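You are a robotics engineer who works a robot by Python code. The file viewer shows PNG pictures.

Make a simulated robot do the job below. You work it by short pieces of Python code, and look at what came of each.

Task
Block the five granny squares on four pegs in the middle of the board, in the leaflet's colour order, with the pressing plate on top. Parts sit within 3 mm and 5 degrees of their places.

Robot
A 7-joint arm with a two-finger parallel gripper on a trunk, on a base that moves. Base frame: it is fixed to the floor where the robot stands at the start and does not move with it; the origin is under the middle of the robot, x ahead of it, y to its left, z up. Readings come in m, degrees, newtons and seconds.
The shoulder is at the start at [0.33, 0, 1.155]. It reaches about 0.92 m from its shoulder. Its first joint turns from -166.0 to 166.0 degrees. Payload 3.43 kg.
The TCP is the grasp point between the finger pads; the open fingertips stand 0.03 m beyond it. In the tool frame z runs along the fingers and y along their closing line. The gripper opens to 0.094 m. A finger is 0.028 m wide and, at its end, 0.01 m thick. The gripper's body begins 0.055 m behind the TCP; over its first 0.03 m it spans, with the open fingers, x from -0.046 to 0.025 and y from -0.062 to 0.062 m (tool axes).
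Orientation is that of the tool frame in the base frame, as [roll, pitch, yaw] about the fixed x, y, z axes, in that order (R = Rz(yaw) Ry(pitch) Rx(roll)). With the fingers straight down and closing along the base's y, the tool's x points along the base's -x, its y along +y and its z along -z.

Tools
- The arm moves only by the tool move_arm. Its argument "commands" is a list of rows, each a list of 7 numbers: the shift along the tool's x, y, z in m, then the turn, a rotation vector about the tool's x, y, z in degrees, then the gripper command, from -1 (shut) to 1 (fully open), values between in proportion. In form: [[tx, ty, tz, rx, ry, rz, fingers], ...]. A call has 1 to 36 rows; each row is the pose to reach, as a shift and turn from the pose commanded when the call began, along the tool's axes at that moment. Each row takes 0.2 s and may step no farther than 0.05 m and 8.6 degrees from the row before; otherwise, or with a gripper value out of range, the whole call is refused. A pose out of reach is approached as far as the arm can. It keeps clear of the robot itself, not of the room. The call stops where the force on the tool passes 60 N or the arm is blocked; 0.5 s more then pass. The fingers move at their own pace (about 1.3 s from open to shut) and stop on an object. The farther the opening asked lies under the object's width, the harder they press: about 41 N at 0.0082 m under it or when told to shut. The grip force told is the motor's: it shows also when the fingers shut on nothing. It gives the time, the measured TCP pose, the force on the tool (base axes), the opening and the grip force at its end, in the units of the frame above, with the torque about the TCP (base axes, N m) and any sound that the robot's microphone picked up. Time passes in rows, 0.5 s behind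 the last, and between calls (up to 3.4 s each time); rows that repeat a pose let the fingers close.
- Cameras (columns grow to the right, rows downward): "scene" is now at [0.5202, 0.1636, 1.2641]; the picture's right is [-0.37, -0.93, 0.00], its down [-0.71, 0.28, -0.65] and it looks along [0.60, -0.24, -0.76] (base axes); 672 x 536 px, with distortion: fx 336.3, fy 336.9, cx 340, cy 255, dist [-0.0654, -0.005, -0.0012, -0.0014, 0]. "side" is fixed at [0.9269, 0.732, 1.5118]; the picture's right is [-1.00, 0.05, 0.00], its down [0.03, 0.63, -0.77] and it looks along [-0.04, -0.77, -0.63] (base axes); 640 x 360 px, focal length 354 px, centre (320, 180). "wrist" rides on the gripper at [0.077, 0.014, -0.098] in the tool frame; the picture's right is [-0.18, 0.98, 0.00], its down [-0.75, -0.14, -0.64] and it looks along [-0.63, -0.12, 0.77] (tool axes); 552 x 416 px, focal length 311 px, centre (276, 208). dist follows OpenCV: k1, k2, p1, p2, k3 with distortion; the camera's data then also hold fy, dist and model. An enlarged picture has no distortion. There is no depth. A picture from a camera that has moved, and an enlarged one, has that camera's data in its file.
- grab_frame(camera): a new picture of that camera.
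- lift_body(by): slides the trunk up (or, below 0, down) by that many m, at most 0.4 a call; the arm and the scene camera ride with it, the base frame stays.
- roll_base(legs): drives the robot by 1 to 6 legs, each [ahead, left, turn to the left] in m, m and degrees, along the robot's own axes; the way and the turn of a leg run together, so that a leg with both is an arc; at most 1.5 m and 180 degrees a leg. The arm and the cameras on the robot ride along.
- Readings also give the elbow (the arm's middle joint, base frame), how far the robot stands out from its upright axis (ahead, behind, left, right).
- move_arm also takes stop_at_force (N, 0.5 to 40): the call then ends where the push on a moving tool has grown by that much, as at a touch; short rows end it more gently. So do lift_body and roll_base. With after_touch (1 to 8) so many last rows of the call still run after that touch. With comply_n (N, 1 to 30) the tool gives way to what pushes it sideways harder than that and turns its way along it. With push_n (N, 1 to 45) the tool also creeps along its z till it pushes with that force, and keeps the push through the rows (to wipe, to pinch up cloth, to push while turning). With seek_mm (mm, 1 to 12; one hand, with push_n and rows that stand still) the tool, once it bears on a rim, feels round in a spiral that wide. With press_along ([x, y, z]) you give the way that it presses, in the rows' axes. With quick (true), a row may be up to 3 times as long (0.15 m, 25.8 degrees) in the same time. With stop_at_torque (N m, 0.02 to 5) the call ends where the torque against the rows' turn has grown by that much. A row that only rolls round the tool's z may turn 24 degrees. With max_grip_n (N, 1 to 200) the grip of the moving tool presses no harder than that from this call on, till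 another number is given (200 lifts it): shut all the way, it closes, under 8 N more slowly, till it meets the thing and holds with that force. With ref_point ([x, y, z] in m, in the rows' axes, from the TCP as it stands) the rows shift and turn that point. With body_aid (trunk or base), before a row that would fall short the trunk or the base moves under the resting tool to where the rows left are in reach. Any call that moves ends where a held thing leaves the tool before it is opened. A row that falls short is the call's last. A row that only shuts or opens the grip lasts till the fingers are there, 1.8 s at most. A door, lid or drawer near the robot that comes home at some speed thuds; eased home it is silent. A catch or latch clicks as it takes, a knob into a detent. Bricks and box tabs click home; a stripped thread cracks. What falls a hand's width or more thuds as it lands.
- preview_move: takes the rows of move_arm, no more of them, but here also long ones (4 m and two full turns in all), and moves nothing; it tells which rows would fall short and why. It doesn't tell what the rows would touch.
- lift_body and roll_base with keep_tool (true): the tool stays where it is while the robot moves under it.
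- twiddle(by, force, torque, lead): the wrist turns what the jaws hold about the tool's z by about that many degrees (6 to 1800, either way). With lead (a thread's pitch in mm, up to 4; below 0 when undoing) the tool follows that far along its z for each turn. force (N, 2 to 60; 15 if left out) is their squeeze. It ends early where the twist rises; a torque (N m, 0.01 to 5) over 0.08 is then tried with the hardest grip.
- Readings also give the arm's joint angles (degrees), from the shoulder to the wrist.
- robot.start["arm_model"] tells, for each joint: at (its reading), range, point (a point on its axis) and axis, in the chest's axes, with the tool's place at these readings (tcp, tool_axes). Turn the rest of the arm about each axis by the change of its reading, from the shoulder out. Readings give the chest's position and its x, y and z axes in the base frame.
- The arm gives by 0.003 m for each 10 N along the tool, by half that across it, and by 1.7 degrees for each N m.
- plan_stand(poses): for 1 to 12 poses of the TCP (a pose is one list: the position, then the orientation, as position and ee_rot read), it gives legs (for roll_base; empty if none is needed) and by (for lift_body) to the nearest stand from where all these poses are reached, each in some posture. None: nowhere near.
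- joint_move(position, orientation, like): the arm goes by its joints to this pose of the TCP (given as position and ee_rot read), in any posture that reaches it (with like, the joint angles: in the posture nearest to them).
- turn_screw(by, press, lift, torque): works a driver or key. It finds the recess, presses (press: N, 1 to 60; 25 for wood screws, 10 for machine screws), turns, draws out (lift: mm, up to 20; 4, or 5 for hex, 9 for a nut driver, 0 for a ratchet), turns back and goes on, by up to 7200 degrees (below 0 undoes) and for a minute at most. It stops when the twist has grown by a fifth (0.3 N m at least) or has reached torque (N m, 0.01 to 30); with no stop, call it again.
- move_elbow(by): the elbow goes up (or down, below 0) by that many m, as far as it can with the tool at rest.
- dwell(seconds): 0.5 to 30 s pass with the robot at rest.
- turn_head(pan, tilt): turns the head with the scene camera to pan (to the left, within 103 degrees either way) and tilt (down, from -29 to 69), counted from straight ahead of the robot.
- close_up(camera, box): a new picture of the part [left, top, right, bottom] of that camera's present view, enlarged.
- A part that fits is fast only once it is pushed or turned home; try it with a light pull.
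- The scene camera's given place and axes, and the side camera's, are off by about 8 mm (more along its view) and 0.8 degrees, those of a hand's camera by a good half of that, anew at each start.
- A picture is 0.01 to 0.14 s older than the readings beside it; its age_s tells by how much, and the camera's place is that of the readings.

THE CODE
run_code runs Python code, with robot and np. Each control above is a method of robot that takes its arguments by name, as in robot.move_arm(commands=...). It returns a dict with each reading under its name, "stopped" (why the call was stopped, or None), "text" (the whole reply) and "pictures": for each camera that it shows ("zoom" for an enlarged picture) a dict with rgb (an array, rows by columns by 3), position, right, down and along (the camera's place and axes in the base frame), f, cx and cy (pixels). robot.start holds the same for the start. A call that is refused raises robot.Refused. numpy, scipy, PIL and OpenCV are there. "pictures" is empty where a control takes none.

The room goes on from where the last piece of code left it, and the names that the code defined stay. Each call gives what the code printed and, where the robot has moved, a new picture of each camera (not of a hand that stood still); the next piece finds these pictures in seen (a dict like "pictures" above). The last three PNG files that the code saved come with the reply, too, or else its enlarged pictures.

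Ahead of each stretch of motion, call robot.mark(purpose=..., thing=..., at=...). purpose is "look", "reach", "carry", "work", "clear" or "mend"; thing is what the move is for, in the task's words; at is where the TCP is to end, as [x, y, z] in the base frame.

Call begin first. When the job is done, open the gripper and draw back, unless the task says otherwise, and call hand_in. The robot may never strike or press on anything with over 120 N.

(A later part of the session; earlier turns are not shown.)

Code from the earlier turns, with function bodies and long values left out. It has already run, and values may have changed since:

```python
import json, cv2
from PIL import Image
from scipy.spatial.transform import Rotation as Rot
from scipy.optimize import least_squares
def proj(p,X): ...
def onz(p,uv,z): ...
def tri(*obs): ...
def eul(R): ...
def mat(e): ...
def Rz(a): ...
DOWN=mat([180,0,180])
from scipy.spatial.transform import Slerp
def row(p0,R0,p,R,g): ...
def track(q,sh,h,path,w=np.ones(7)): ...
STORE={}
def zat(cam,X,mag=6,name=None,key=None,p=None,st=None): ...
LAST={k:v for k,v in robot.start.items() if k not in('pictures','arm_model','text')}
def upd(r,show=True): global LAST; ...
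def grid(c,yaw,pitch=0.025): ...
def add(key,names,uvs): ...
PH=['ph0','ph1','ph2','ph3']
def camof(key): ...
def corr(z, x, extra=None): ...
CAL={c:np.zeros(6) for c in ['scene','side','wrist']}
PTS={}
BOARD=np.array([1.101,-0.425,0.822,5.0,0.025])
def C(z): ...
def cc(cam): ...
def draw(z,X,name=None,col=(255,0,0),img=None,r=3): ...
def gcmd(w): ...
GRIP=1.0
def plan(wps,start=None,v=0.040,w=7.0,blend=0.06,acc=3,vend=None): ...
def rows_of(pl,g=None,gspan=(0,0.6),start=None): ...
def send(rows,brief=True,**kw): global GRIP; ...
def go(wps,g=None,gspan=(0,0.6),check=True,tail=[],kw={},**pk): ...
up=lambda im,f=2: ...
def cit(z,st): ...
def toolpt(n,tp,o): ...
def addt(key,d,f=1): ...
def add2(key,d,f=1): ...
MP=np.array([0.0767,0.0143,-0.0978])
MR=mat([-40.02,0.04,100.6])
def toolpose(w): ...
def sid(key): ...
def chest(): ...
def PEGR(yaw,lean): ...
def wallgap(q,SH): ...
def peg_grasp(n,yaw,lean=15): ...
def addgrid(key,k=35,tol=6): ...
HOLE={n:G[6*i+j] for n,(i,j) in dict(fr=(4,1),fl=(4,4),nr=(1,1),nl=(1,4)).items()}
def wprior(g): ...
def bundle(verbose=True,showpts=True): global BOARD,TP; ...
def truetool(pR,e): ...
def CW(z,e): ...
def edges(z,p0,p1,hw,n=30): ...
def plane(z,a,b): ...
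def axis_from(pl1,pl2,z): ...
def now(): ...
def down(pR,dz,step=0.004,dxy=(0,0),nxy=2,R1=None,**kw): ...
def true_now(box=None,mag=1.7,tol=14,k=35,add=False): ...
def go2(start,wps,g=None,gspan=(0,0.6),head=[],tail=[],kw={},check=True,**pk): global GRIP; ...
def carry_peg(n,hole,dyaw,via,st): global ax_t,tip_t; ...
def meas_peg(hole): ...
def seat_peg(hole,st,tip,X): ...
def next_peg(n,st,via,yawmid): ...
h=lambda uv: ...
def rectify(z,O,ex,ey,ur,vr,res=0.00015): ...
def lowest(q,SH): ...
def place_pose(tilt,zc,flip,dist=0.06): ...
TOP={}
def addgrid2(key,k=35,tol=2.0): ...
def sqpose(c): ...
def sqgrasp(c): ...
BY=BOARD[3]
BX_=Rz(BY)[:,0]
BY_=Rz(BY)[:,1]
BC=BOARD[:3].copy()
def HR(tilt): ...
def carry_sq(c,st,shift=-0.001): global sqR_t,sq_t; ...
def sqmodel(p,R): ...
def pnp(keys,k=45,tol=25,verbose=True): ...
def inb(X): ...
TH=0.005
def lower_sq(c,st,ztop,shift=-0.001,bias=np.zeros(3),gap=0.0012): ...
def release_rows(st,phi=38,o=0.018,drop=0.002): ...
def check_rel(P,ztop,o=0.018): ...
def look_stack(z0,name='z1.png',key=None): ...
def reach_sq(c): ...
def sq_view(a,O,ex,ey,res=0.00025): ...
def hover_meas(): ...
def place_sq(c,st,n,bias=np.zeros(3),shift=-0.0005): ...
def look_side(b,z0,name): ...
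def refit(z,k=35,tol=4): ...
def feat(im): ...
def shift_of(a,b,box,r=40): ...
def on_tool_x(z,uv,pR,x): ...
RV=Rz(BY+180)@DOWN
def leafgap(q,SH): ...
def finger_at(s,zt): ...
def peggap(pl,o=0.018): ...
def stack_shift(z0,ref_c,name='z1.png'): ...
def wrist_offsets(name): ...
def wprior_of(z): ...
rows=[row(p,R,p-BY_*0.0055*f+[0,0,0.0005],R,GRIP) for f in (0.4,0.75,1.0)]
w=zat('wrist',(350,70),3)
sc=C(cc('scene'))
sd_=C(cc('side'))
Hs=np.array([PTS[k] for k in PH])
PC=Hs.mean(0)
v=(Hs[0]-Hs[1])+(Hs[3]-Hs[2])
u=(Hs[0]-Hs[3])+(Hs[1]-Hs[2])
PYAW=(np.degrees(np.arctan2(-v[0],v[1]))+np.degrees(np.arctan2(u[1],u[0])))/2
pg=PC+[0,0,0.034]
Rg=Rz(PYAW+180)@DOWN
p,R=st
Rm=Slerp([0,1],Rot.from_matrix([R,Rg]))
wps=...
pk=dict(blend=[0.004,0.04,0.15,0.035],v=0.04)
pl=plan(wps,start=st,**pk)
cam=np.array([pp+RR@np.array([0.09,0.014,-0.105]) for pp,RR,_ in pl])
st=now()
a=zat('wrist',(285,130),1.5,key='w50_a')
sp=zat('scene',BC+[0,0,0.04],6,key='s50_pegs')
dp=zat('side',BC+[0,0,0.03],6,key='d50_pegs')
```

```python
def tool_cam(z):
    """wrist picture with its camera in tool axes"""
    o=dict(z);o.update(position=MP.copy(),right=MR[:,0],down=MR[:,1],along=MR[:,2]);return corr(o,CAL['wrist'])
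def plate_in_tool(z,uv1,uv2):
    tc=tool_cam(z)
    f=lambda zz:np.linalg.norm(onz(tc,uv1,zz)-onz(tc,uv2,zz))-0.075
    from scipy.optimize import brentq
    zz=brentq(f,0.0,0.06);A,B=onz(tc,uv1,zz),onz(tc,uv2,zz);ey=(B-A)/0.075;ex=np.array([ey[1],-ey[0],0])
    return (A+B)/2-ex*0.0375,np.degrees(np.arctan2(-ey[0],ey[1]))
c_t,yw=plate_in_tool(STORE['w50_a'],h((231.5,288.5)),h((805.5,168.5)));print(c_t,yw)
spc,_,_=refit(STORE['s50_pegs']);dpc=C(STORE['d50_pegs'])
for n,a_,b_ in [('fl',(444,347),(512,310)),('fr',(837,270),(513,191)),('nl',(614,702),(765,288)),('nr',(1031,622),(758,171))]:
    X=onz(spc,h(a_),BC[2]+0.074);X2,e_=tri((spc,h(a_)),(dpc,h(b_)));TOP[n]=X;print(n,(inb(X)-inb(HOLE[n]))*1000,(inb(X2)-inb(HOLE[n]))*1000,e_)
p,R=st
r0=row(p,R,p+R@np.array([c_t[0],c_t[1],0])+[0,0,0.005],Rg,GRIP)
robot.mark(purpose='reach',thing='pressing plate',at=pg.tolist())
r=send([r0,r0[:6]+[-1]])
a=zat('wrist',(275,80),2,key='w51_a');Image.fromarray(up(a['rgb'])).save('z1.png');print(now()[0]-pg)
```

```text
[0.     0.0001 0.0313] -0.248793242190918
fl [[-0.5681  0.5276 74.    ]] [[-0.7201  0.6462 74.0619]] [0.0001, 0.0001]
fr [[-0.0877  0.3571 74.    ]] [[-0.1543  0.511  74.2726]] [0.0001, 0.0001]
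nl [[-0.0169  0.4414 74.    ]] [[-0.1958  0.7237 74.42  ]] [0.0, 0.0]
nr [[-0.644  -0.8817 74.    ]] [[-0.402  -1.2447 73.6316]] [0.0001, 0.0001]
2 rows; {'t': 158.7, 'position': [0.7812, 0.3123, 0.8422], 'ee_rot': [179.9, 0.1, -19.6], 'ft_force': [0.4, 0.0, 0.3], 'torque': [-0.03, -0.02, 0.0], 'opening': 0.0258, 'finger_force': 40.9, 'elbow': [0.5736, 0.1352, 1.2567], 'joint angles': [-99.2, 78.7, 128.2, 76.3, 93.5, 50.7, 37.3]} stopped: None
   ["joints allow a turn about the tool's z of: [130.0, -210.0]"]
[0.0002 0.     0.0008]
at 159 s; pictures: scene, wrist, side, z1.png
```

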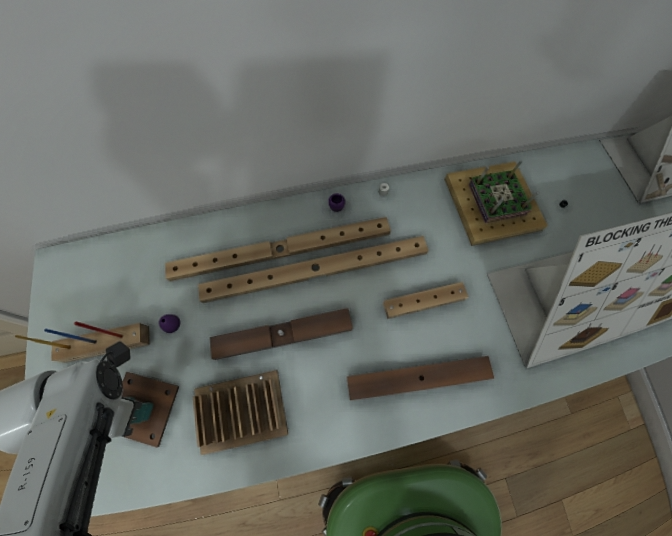

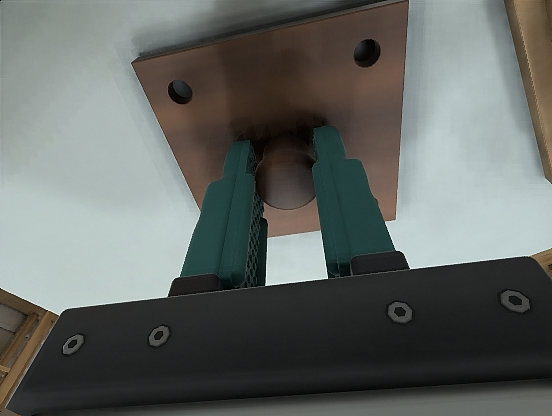

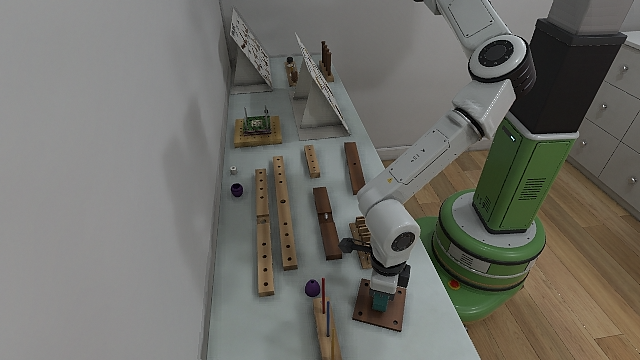

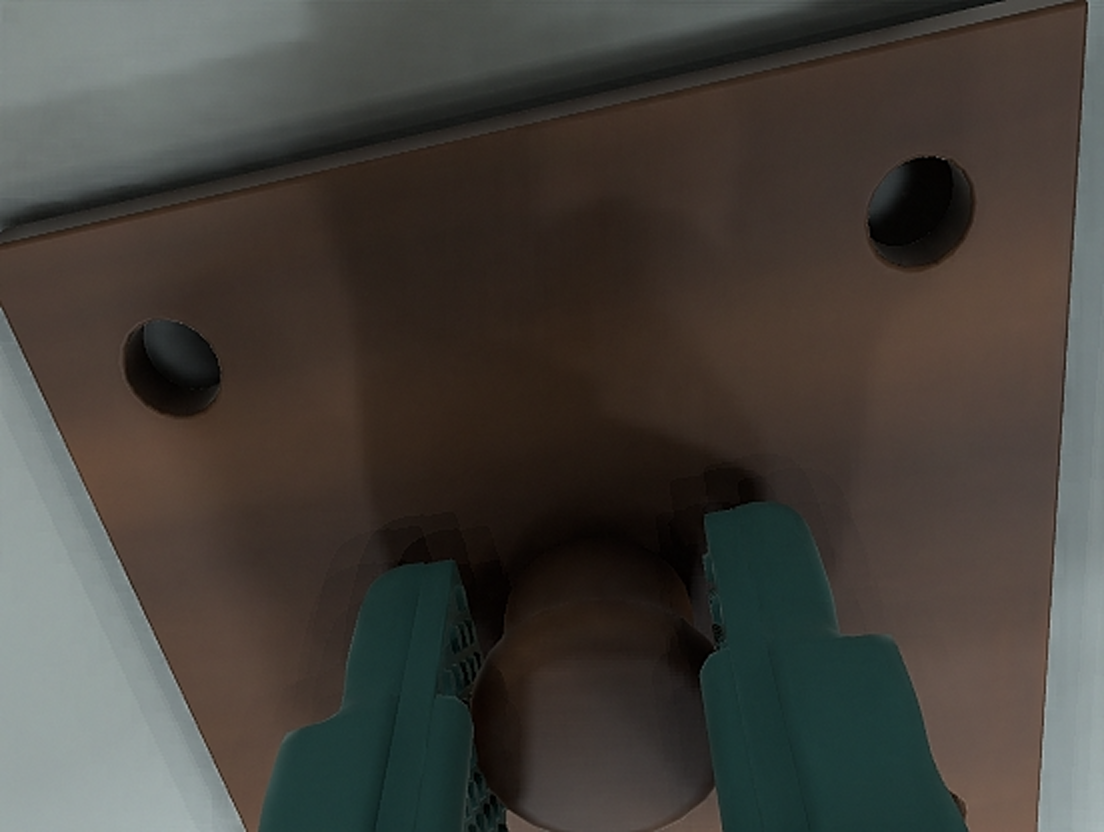

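```python
c_t,yw=plate_in_tool(STORE['w51_a'],h((172,368)),h((920.5,212)));print(c_t,yw)
st=now();p,R=st
Rp=RV@Rz(-yw);hov=np.array([BC[0],BC[1],BC[2]+0.074+0.012+0.006])-Rp@c_t
Rm=Slerp([0,1],Rot.from_matrix([R,Rp]))
wps=[(p+[0,0,0.12],R),([0.97,-0.08,0.985],Rm(0.6).as_matrix()),(hov+[0,0,0.03],Rp),(hov,Rp)]
pk=dict(blend=[0.05,0.15,0.025],v=0.038)
pl=plan(wps,start=st,**pk);print(len(pl));print(np.array([pp for pp,_,_ in pl])[[0,1,2,3,4,5,6,7,-6,-5,-4,-3,-2,-1]].round(3).T)
robot.mark(purpose='carry',thing='pressing plate',at=(hov-[0,0,0.061]).tolist())
go2(st,wps,**pk)
print(now()[0]-hov)
a=zat('wrist',(275,80),2,key='w52_a');Image.fromarray(up(a['rgb'])).save('z1.png')
b=zat('side',BC+[0,0,0.065],6,key='d52_a');Image.fromarray(up(b['rgb'])).save('z2.png')
c=zat('scene',BC+[0,0,0.07],6,'z3.png',key='s52_a')
```

```text
[ 0.0003 -0.      0.035 ] -0.13044209381693442
29
[[ 0.782  0.782  0.782  0.783  0.791  0.805  0.821  0.837  1.075  1.088  1.101  1.107  1.108  1.108]
 [ 0.312  0.312  0.312  0.308  0.292  0.263  0.23   0.197 -0.344 -0.379 -0.412 -0.425 -0.428 -0.428]
 [ 0.851  0.872  0.905  0.938  0.958  0.965  0.967  0.969  0.982  0.981  0.98   0.968  0.955  0.95 ]]
29 rows; {'t': 161.5, 'position': [0.8841, 0.103, 0.9737], 'ee_rot': [-179.8, 0.0, -11.2], 'ft_force': [0.4, 0.6, -0.6], 'torque': [0.03, 0.0, 0.02], 'opening': 0.0258, 'finger_force': 40.8, 'elbow': [0.5886, 0.1506, 1.3507], 'joint angles': [-96.5, 95.5, 122.6, 123.6, 104.7, 60.0, -18.2]} stopped: stopped in row 13: the arm was blocked (arm near the robot's body); the commanded pose is now the measured one
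   ["joints allow a turn about the tool's z of: [0.0, -160.0]", 'stops so far: 1', "stopped in row 13: the arm was blocked (arm near the robot's body); the commanded pose is now the measured one"]
[-0.223   0.5304  0.0236]
at 162 s; pictures: scene, wrist, side, z1.png, z2.png, z3.png
```

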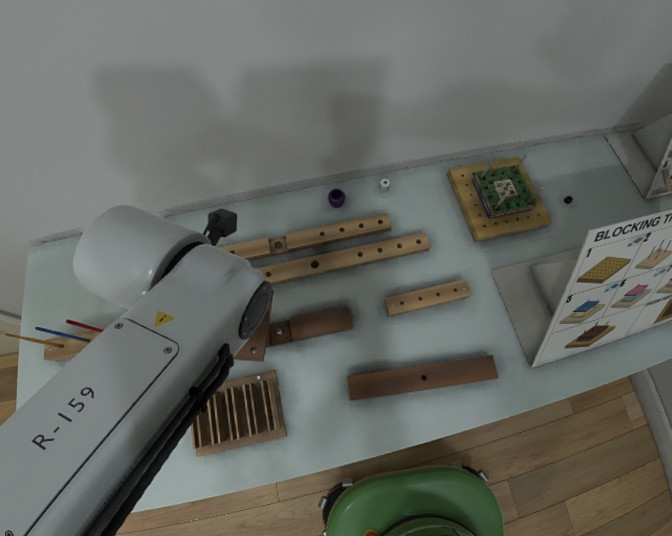

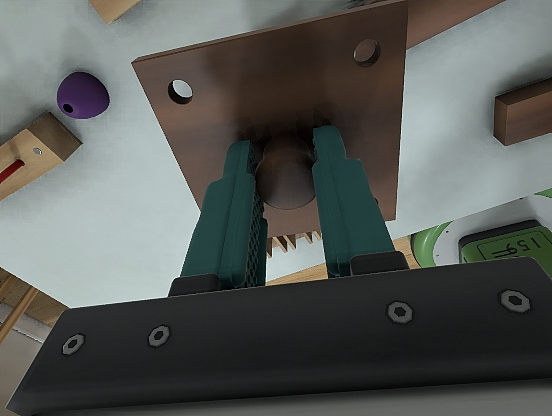

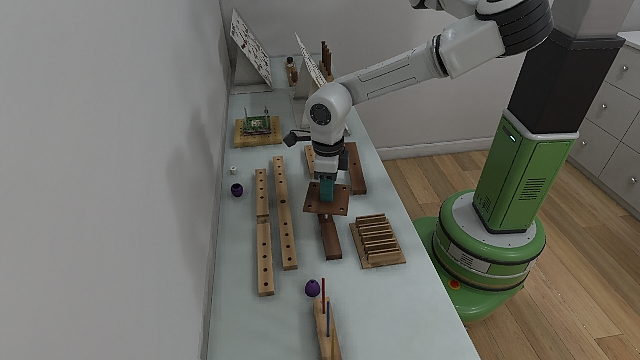

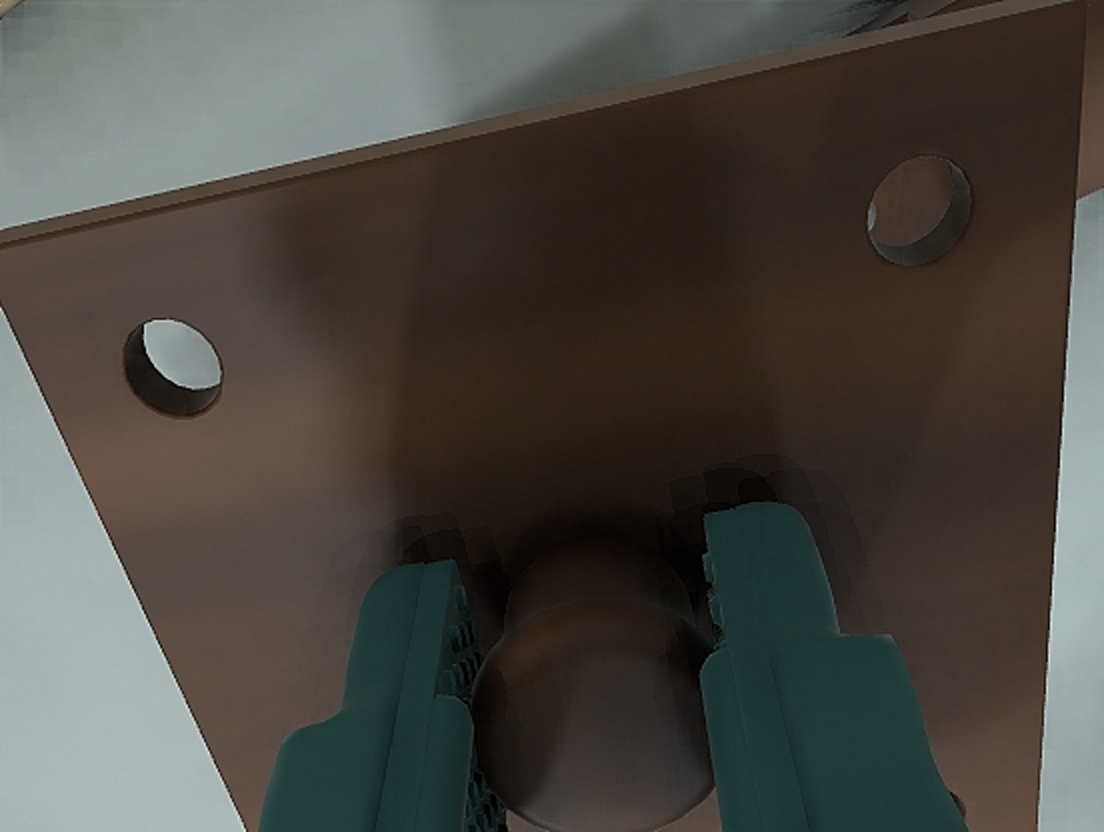

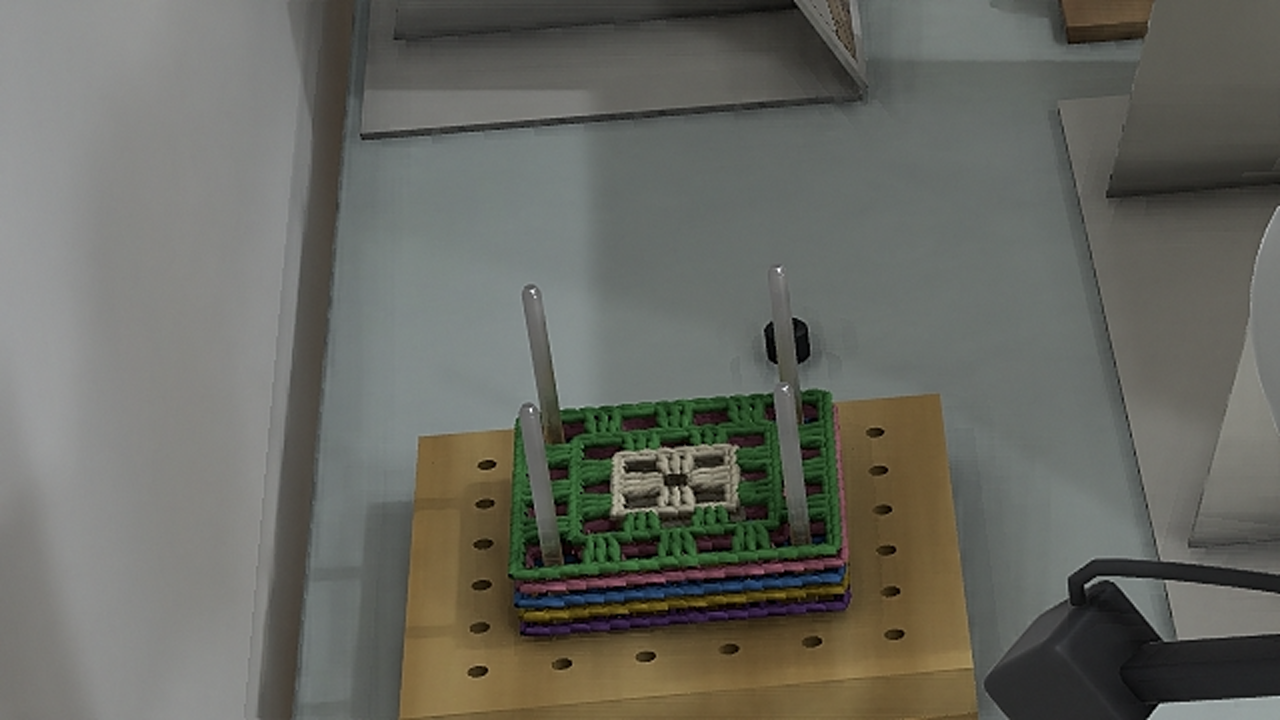

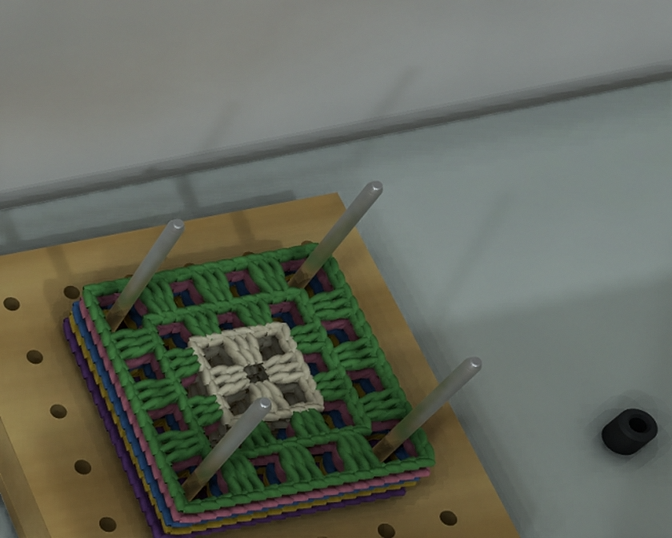

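```python
print(LAST['chest position'],LAST['trunk travel left (down, up)'])
robot.mark(purpose='mend',thing='pressing plate',at=list(LAST['position']))
r=upd(robot.move_elbow(by=-0.15))
st=now();p,R=st
Rm=Slerp([0,1],Rot.from_matrix([R,Rp]))
wps=[([0.99,-0.10,0.975],Rm(0.5).as_matrix()),(hov+[0,0,0.028],Rp),(hov,Rp)]
pk=dict(blend=[0.1,0.025],v=0.036)
rows=rows_of(plan(wps,start=st,**pk),start=st);print(robot.preview_move(commands=rows)['text'])
SH=chest();q=LAST['joint angles']
for w_ in wps+[(hov-[0,0,0.061],Rp)]:
    q=track(q,SH,0,[w_]);print('   wall',wallgap(q,SH),'leaflet',leafgap(q,SH))
```

```text
[0.6015, -0.2215, 1.3358] [-0.533, 0.077]
t: 162.9
position: [0.8829, 0.1042, 0.9751]
ee_rot: [-179.8, 0.0, -11.2]
ft_force: [0.3, -0.1, 0.1]
torque: [0.01, -0.02, 0.02]
opening: 0.0258
finger_force: 40.9
joint angles: [-106.0, 70.2, 105.0, 122.9, 114.9, 88.9, -8.6]
elbow: [0.5396, 0.1208, 1.2012]
trunk travel left (down, up): [-0.533, 0.077]
robot x, y, heading: [0.2688, -0.2203, 0.0]
stands out: [0.713, 0.45, 0.421, 0.334]
chest position: [0.6001, -0.221, 1.3366]
chest axes: [[1.0, -0.0006, -0.0001], [0.0006, 1.0, -0.0002], [0.0001, 0.0002, 1.0]]
head pan, tilt: [-7.9, 68.0]
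stops so far: 1
every row is in reach
[ 0.99  -0.1    0.975] q [-78.  61. 102. 127. 120.  98. -46.] elbow [0.7  0.09 1.15] err 0.0
   wall [0.282 0.232 0.15  0.182] leaflet 0.25
[ 1.108 -0.428  0.978] q [-20.  60.  84.  97. 119.  98. -78.] elbow [ 0.92 -0.14  1.16] err 0.0
   wall [0.229 0.177 0.079 0.108] leaflet 0.087
[ 1.108 -0.428  0.95 ] q [-20.  58.  86.  94. 121.  95. -77.] elbow [ 0.91 -0.15  1.14] err 0.0
   wall [0.228 0.176 0.078 0.108] leaflet 0.08
[ 1.108 -0.428  0.889] q [-19.  55.  90.  87. 125.  89. -74.] elbow [ 0.9  -0.16  1.12] err 0.0
   wall [0.225 0.173 0.076 0.108] leaflet 0.051
at 163 s; pictures: scene, wrist, side
```

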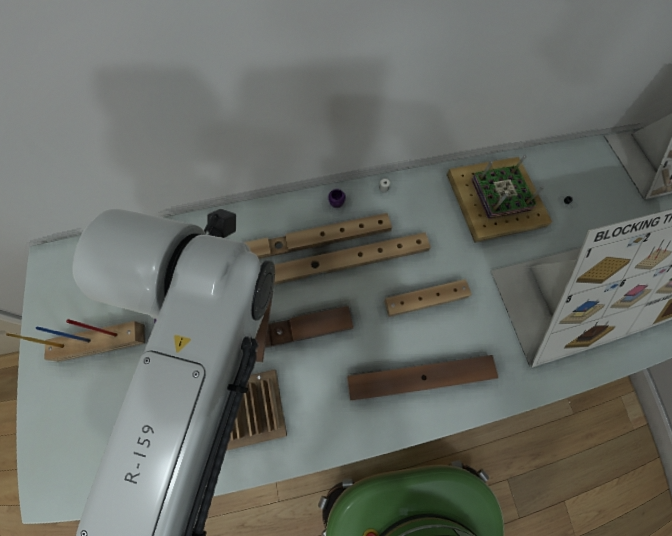

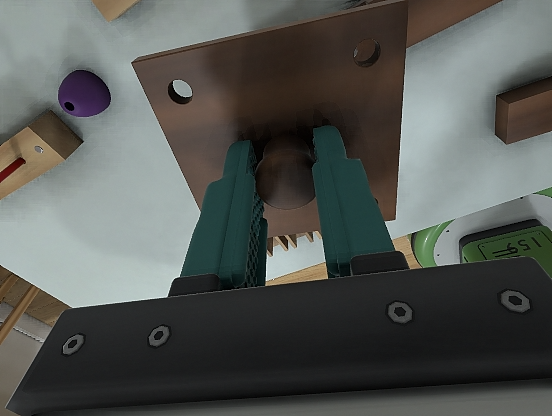

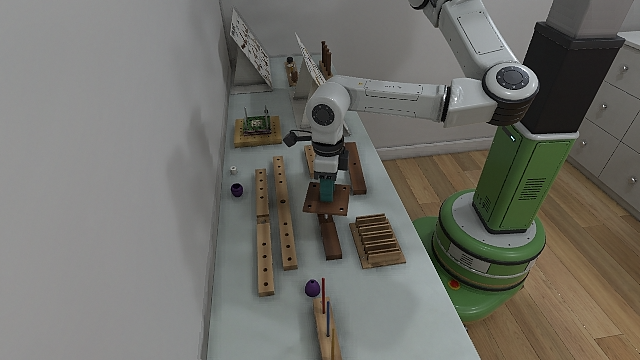

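```python
robot.mark(purpose='carry',thing='pressing plate',at=(hov-[0,0,0.061]).tolist())
r=go2(st,wps,**pk)
print(now()[0]-hov)
a=zat('wrist',(275,80),2,key='w53_a');Image.fromarray(up(a['rgb'])).save('z1.png')
b=zat('side',BC+[0,0,0.065],6,key='d53_a');Image.fromarray(up(b['rgb'])).save('z2.png')
c=zat('scene',BC+[0,0,0.07],6,'z3.png',key='s53_a')
```

```text
20 rows; {'t': 167.4, 'position': [1.1071, -0.4302, 0.9507], 'ee_rot': [179.9, 0.0, 5.0], 'ft_force': [-0.4, 0.7, -0.5], 'torque': [-0.04, 0.0, -0.01], 'opening': 0.0258, 'finger_force': 41.0, 'elbow': [0.9153, -0.1454, 1.1551], 'joint angles': [-20.3, 60.4, 88.6, 94.1, 119.5, 93.3, -77.7]} stopped: None
   ["joints allow a turn about the tool's z of: [260.0, -120.0]", 'stops so far: 1']
[-0.0005 -0.0025  0.0002]
at 167 s; pictures: scene, wrist, side, z1.png, z2.png, z3.png
```

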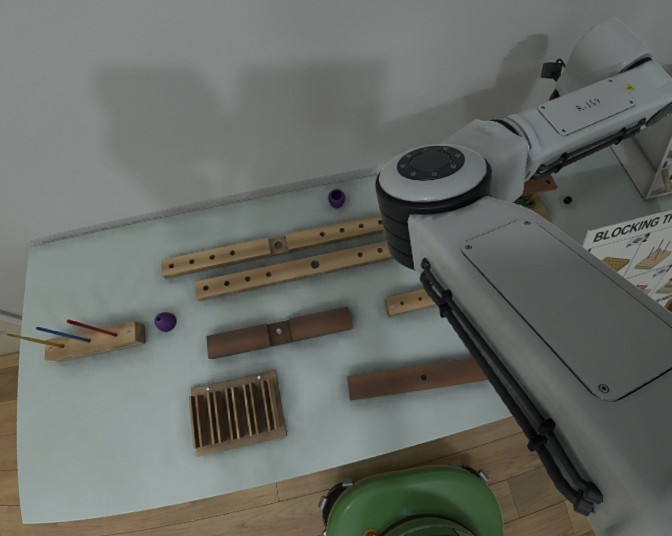

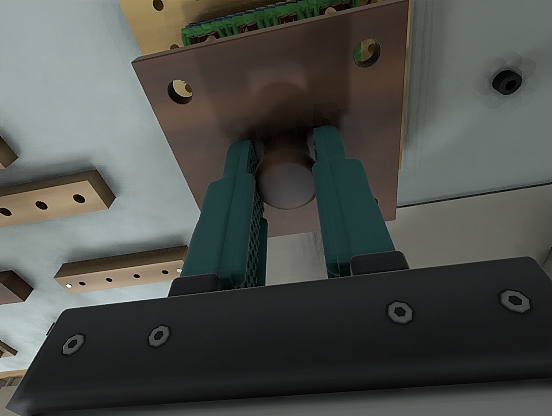

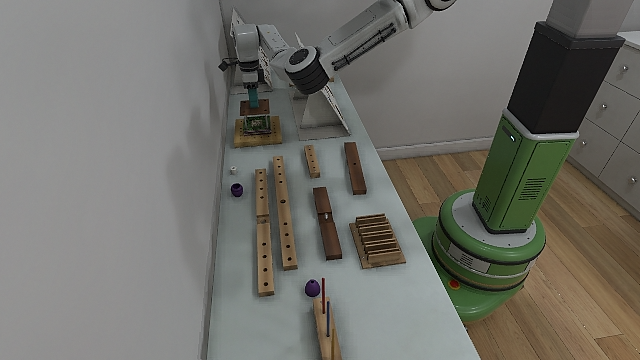

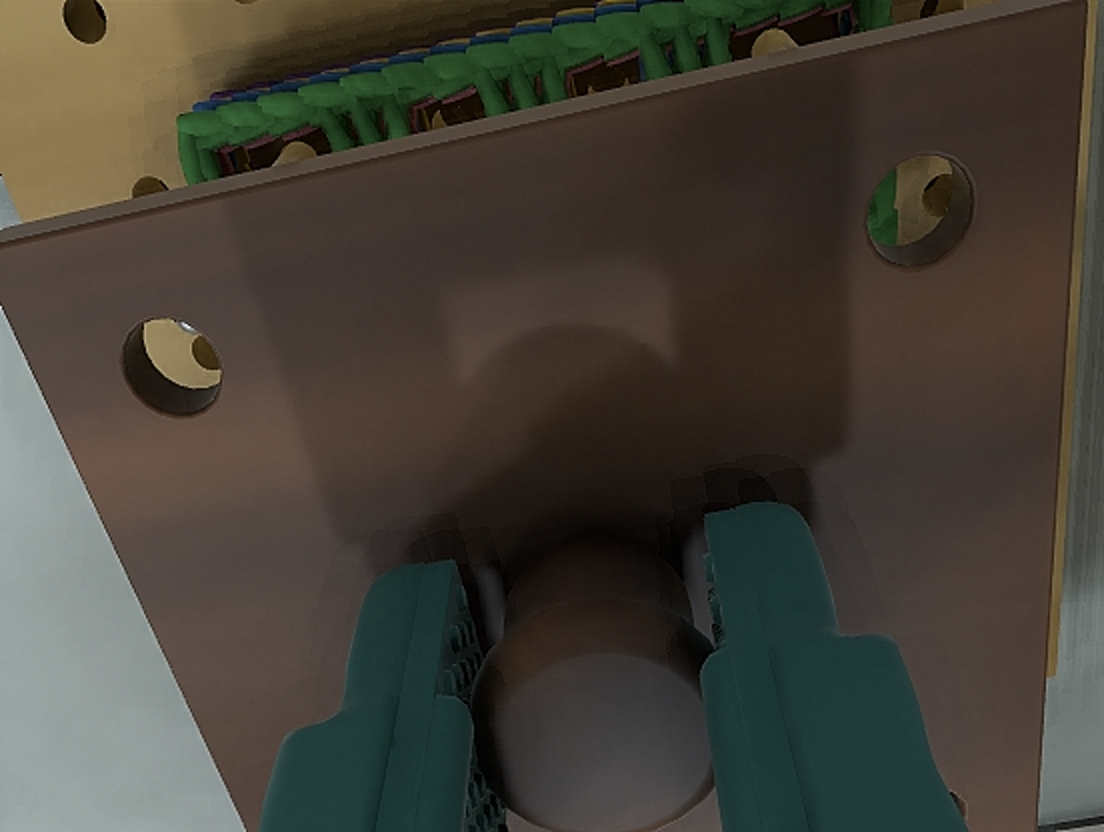

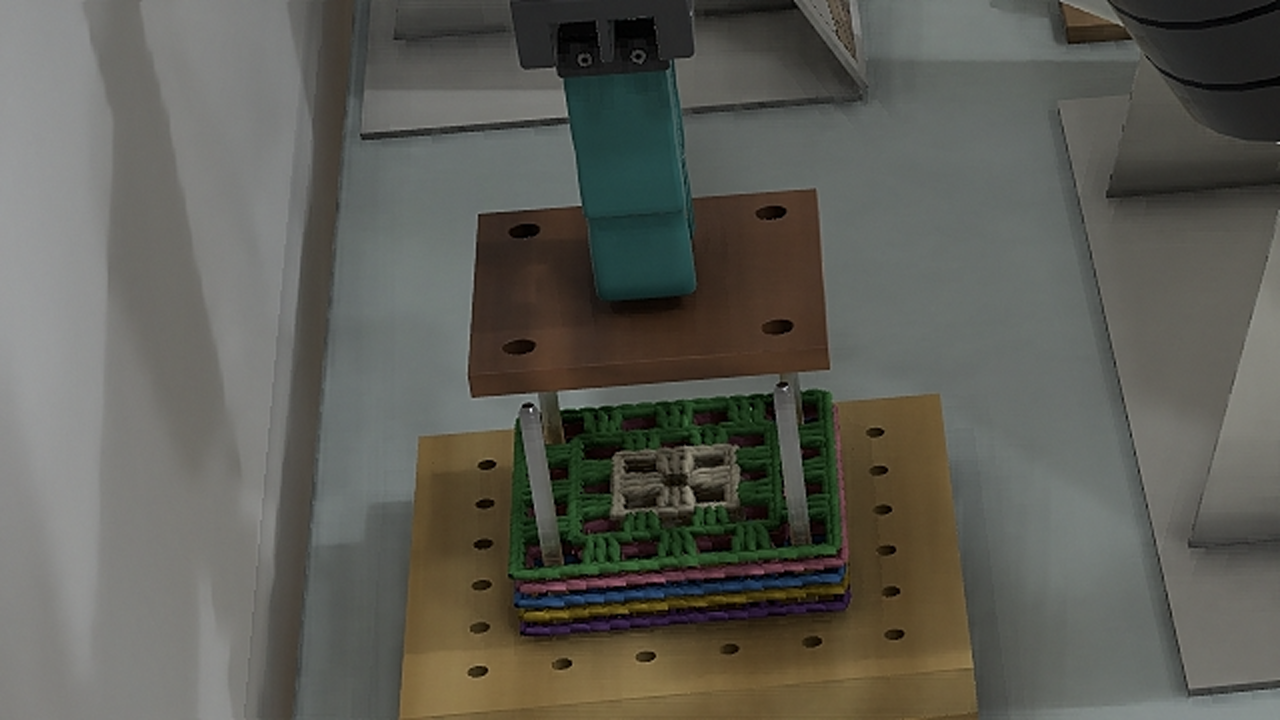

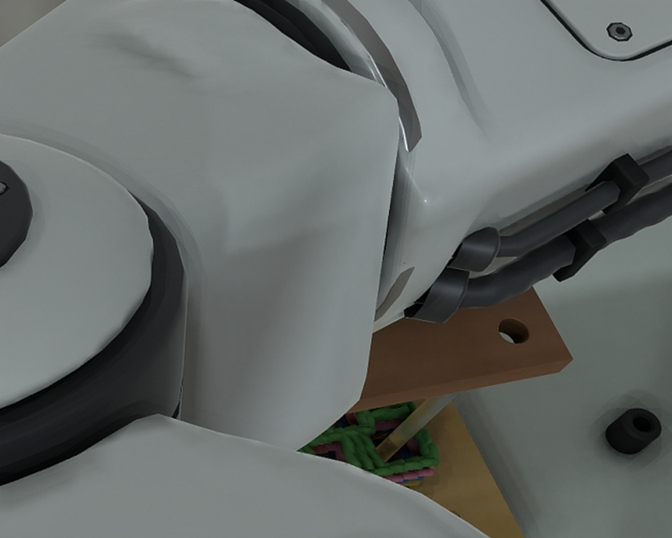

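```python
G=grid(BOARD[:3],BOARD[3],BOARD[4]);za=STORE['w53_a'];pri=wprior('w53')
zw=corr(za,CAL['wrist'],pri);pr=proj(zw,G)
bo=[h((85,20)),h((150,194)),h((209,352)),h((939,196))]
idx=[int(np.argmin(np.linalg.norm(pr-b_,axis=1))) for b_ in bo];print(idx,[np.round(b_-pr[i],1) for b_,i in zip(bo,idx)])
L={'fl':(.0375,.0375),'fr':(.0375,-.0375),'nl':(-.0375,.0375),'nr':(-.0375,-.0375)}
zs=C(STORE['d53_a']);zc=C(STORE['s53_a'])
def pholes(x): return {n:BC+Rz(BY)@(x[:3]+Rot.from_rotvec(x[3:6]).as_matrix()@np.array([*v,0])) for n,v in L.items()}
def res(x):
    Hh=pholes(x);z=corr(za,CAL['wrist'],x[6:]);o=[]
    for n,uv in dict(fl=(173,367),fr=(919.5,208.5)).items(): o+=list((proj(z,Hh[n])[0]-h(uv))/0.7)
    for b_,i,s in zip(bo,idx,(0.5,1.5,1.5,1.5)): o+=list((proj(z,G[i])[0]-b_)/s)
    for n,uv in dict(fr=(524.5,230.5),nr=(771.5,212.5),fl=(519,346.5),nl=(777.5,326.5)).items(): o+=list((proj(zs,Hh[n])[0]-h(uv))/0.5)
    o+=list((proj(zc,Hh['nr'])[0]-np.array([513.5,331]))/1.0)
    o+=list((x[6:]-pri)/np.array([.0007]*3+[.0015]*3))+list(x[3:5]/0.01)
    return np.array(o)
s=least_squares(res,np.r_[0,0,0.092,0,0,0,pri],x_scale=0.001)
xp=s.x;print('plate mm',xp[:3]*1000,'deg',np.degrees(xp[3:6]),'rms',np.sqrt((s.fun**2).mean()));print(s.fun.round(1))
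st=truetool(toolpose(za),xp[6:]);print(inb(st[0])*1000,eul(st[1]))
```

```text
[35, 29, 23, 18] [array([2. , 1.7]), array([ 0.5, -1.2]), array([0.8, 0.8]), array([-0.1,  1.4])]
plate mm [-0.4756 -2.3464 91.6564] deg [ 0.2475 -0.1681 -0.2103] rms 0.4836364043455128
[ 0.5 -0.2 -0.4  0.5 -0.7 -0.7  0.7  1.5  0.4  0.1  0.7 -0.3 -0.3  0.1 -0.6  0.1  0.2 -0.3 -0.2  0.1 -0.  -0.3  0.2  0.4  0.2  0.2 -0.6 -0.3  0.4
 -0.3]
[[ -0.8321  -2.2993 127.3578]] [179.9826  -0.1011   4.9773]
at 167 s; pictures: none, as the robot has not moved
```

```python
d=Rz(BY)@np.array([0.0002,0.0024,0])
robot.mark(purpose='carry',thing='pressing plate',at=(st[0]+d-[0,0,0.0605]).tolist())
p0=st[0].copy()
r=down(st,0.066,step=0.004,dxy=d[:2],nxy=2,R1=Rz(0.2)@st[1],stop_at_force=4)
print((now()[0]-p0)*1000)
a=zat('wrist',(275,80),1.7);Image.fromarray(up(a['rgb'])).save('z1.png')
b=zat('side',BC+[0,0,0.03],6,key='d54_a');Image.fromarray(up(b['rgb'])).save('z2.png')
```

```text
17 rows; {'t': 171.3, 'position': [1.1076, -0.4254, 0.8917], 'ee_rot': [-179.9, 0.1, 5.6], 'ft_force': [0.8, -1.0, 0.0], 'torque': [-0.03, -0.01, 0.0], 'opening': 0.0258, 'finger_force': 41.6, 'elbow': [0.9054, -0.1502, 1.1336], 'joint angles': [-19.6, 56.9, 92.1, 87.9, 123.1, 87.2, -75.4]} stopped: stopped in row 17: the force on the tool changed by as much as was asked; the commanded pose now lies on the row's line, as far along as the tool got
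   ["joints allow a turn about the tool's z of: [260.0, -120.0]", 'stops so far: 1', "stopped in row 17: the force on the tool changed by as much as was asked; the commanded pose now lies on the row's line, as far along as the tool got"]
[  0.4507   3.7228 -58.7768]
at 171 s; pictures: scene, wrist, side, z1.png, z2.png
```

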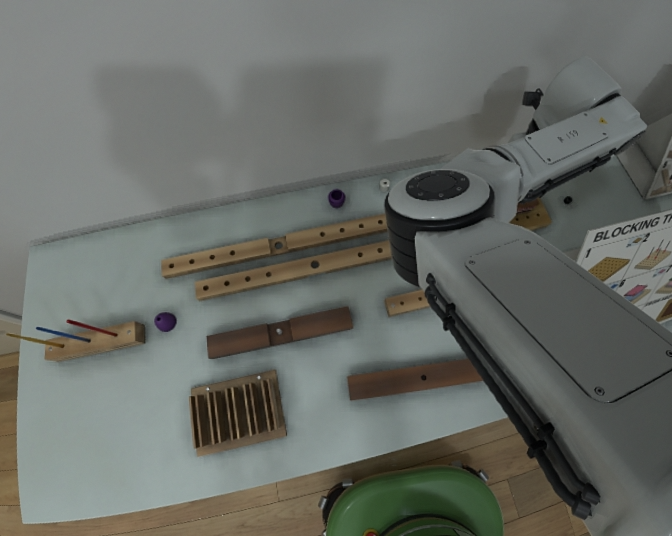

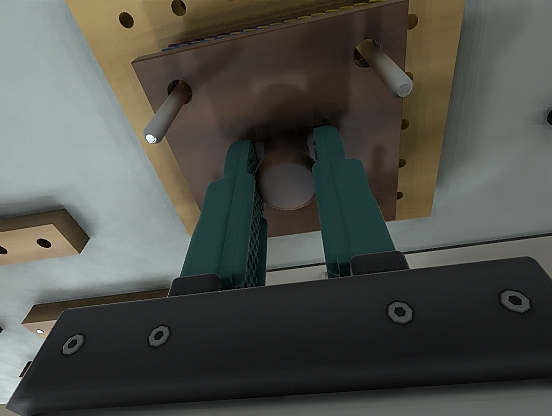

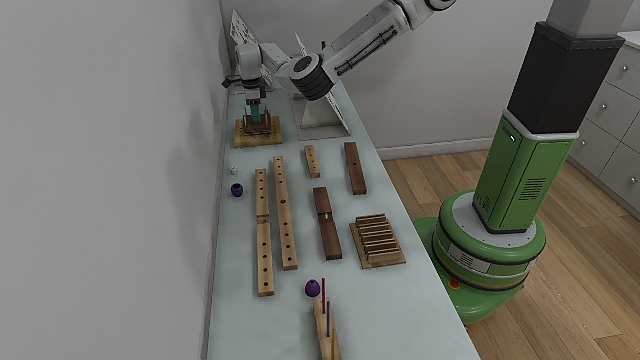

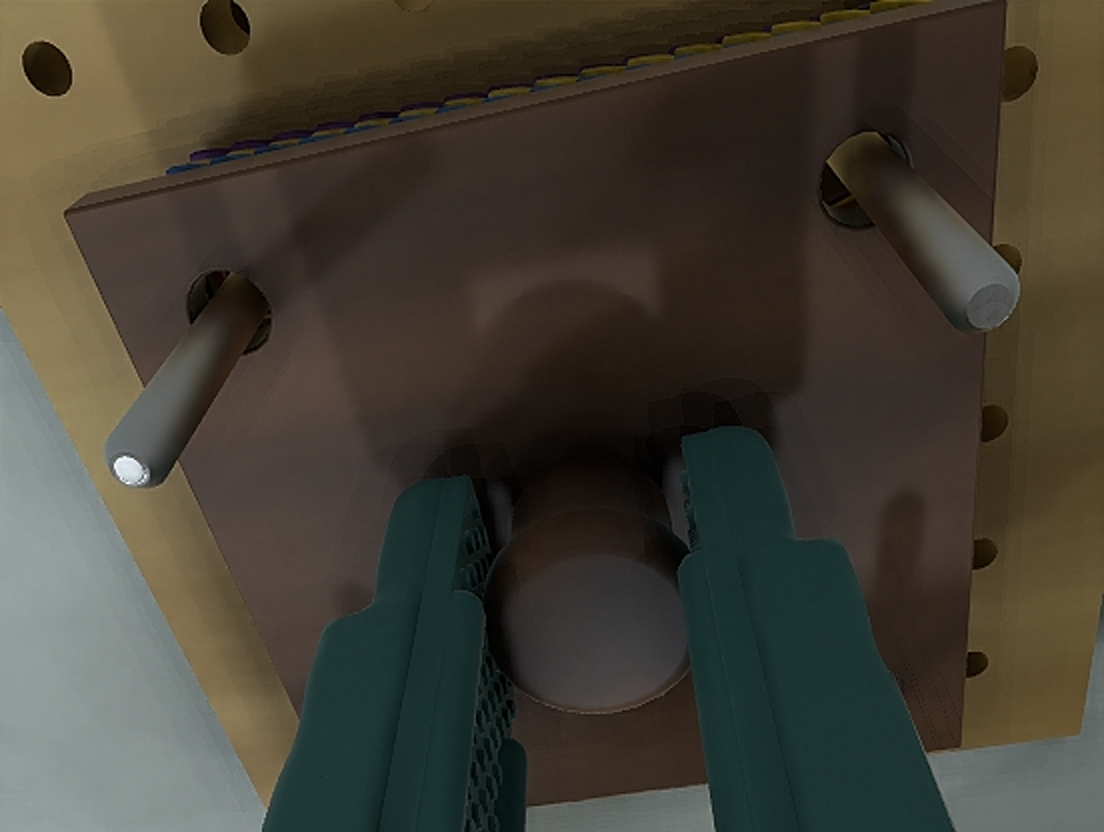

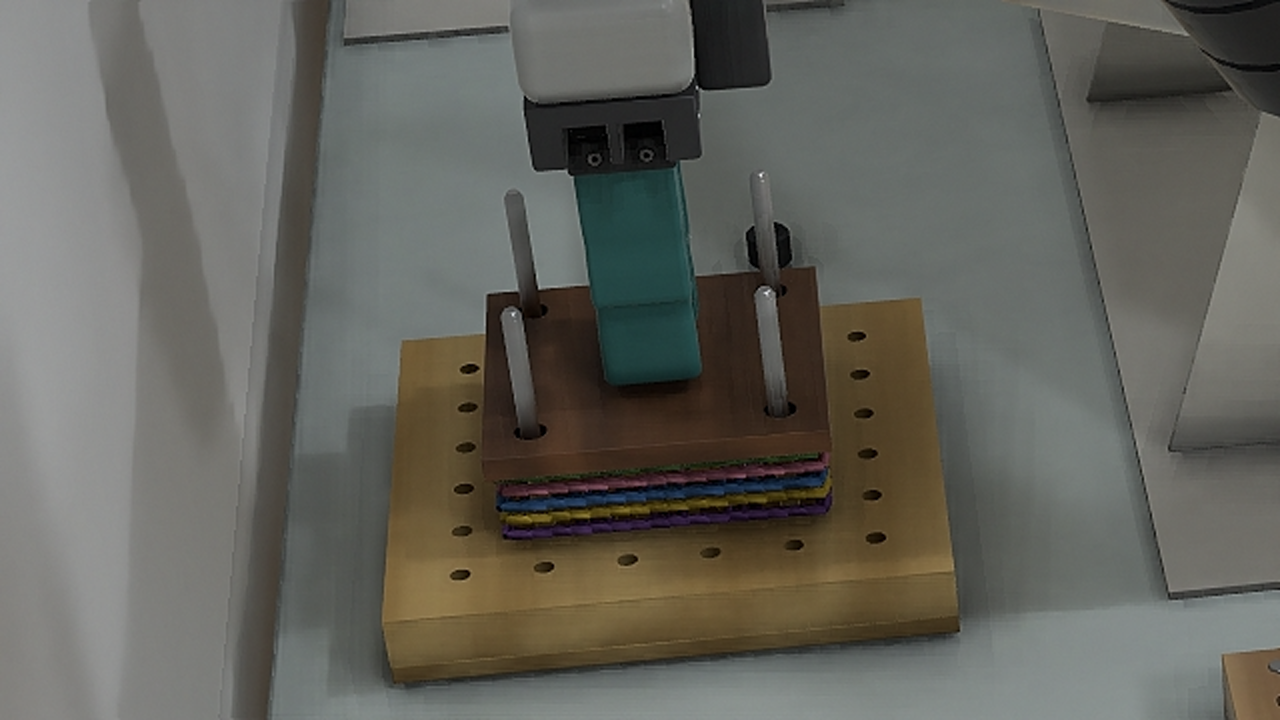

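```python
st=now();p,R=st
end=np.array([1.02,-0.20,1.0])
robot.mark(purpose='clear',thing='pressing plate',at=end.tolist())
r=go2(st,[(p+[0,0,0.095],R),(end,R)],g=1.0,gspan=(0.35,0.9),head=[gcmd(0.044)]*3,blend=0.035,v=0.036)
sp=zat('scene',BC+[0,0,0.03],5.5,key='s55');dp=zat('side',BC+[0,0,0.03],6,key='d55')
Image.fromarray(up(sp['rgb'])).save('z2.png');Image.fromarray(up(dp['rgb'])).save('z3.png')
zc,m,d=refit(sp);print(m,d)
im,px=rectify(zc,BC+[0,0,0.0325],-BY_,-BX_,(-.07,.07),(-.07,.07),res=0.000125)
for u in(-.0375,.0375):
    for v in(-.0375,.0375): cv2.circle(im,px(u,v),36,(255,0,0),1)
Image.fromarray(im).save('z1.png')
```

```text
16 rows; {'t': 175.5, 'position': [1.0202, -0.1995, 0.9977], 'ee_rot': [-179.9, 0.0, 5.6], 'ft_force': [-0.2, 0.4, 0.1], 'torque': [0.0, -0.01, -0.01], 'opening': 0.092, 'finger_force': 0.1, 'elbow': [0.7889, 0.0536, 1.1728], 'joint angles': [-61.7, 64.7, 98.8, 126.2, 115.6, 98.2, -70.2]} stopped: None
   ["joints allow a turn about the tool's z of: [150.0, -110.0]", 'stops so far: 1']
7 [-0.2269  0.092 ]
at 176 s; pictures: scene, wrist, side, z2.png, z3.png, z1.png
```

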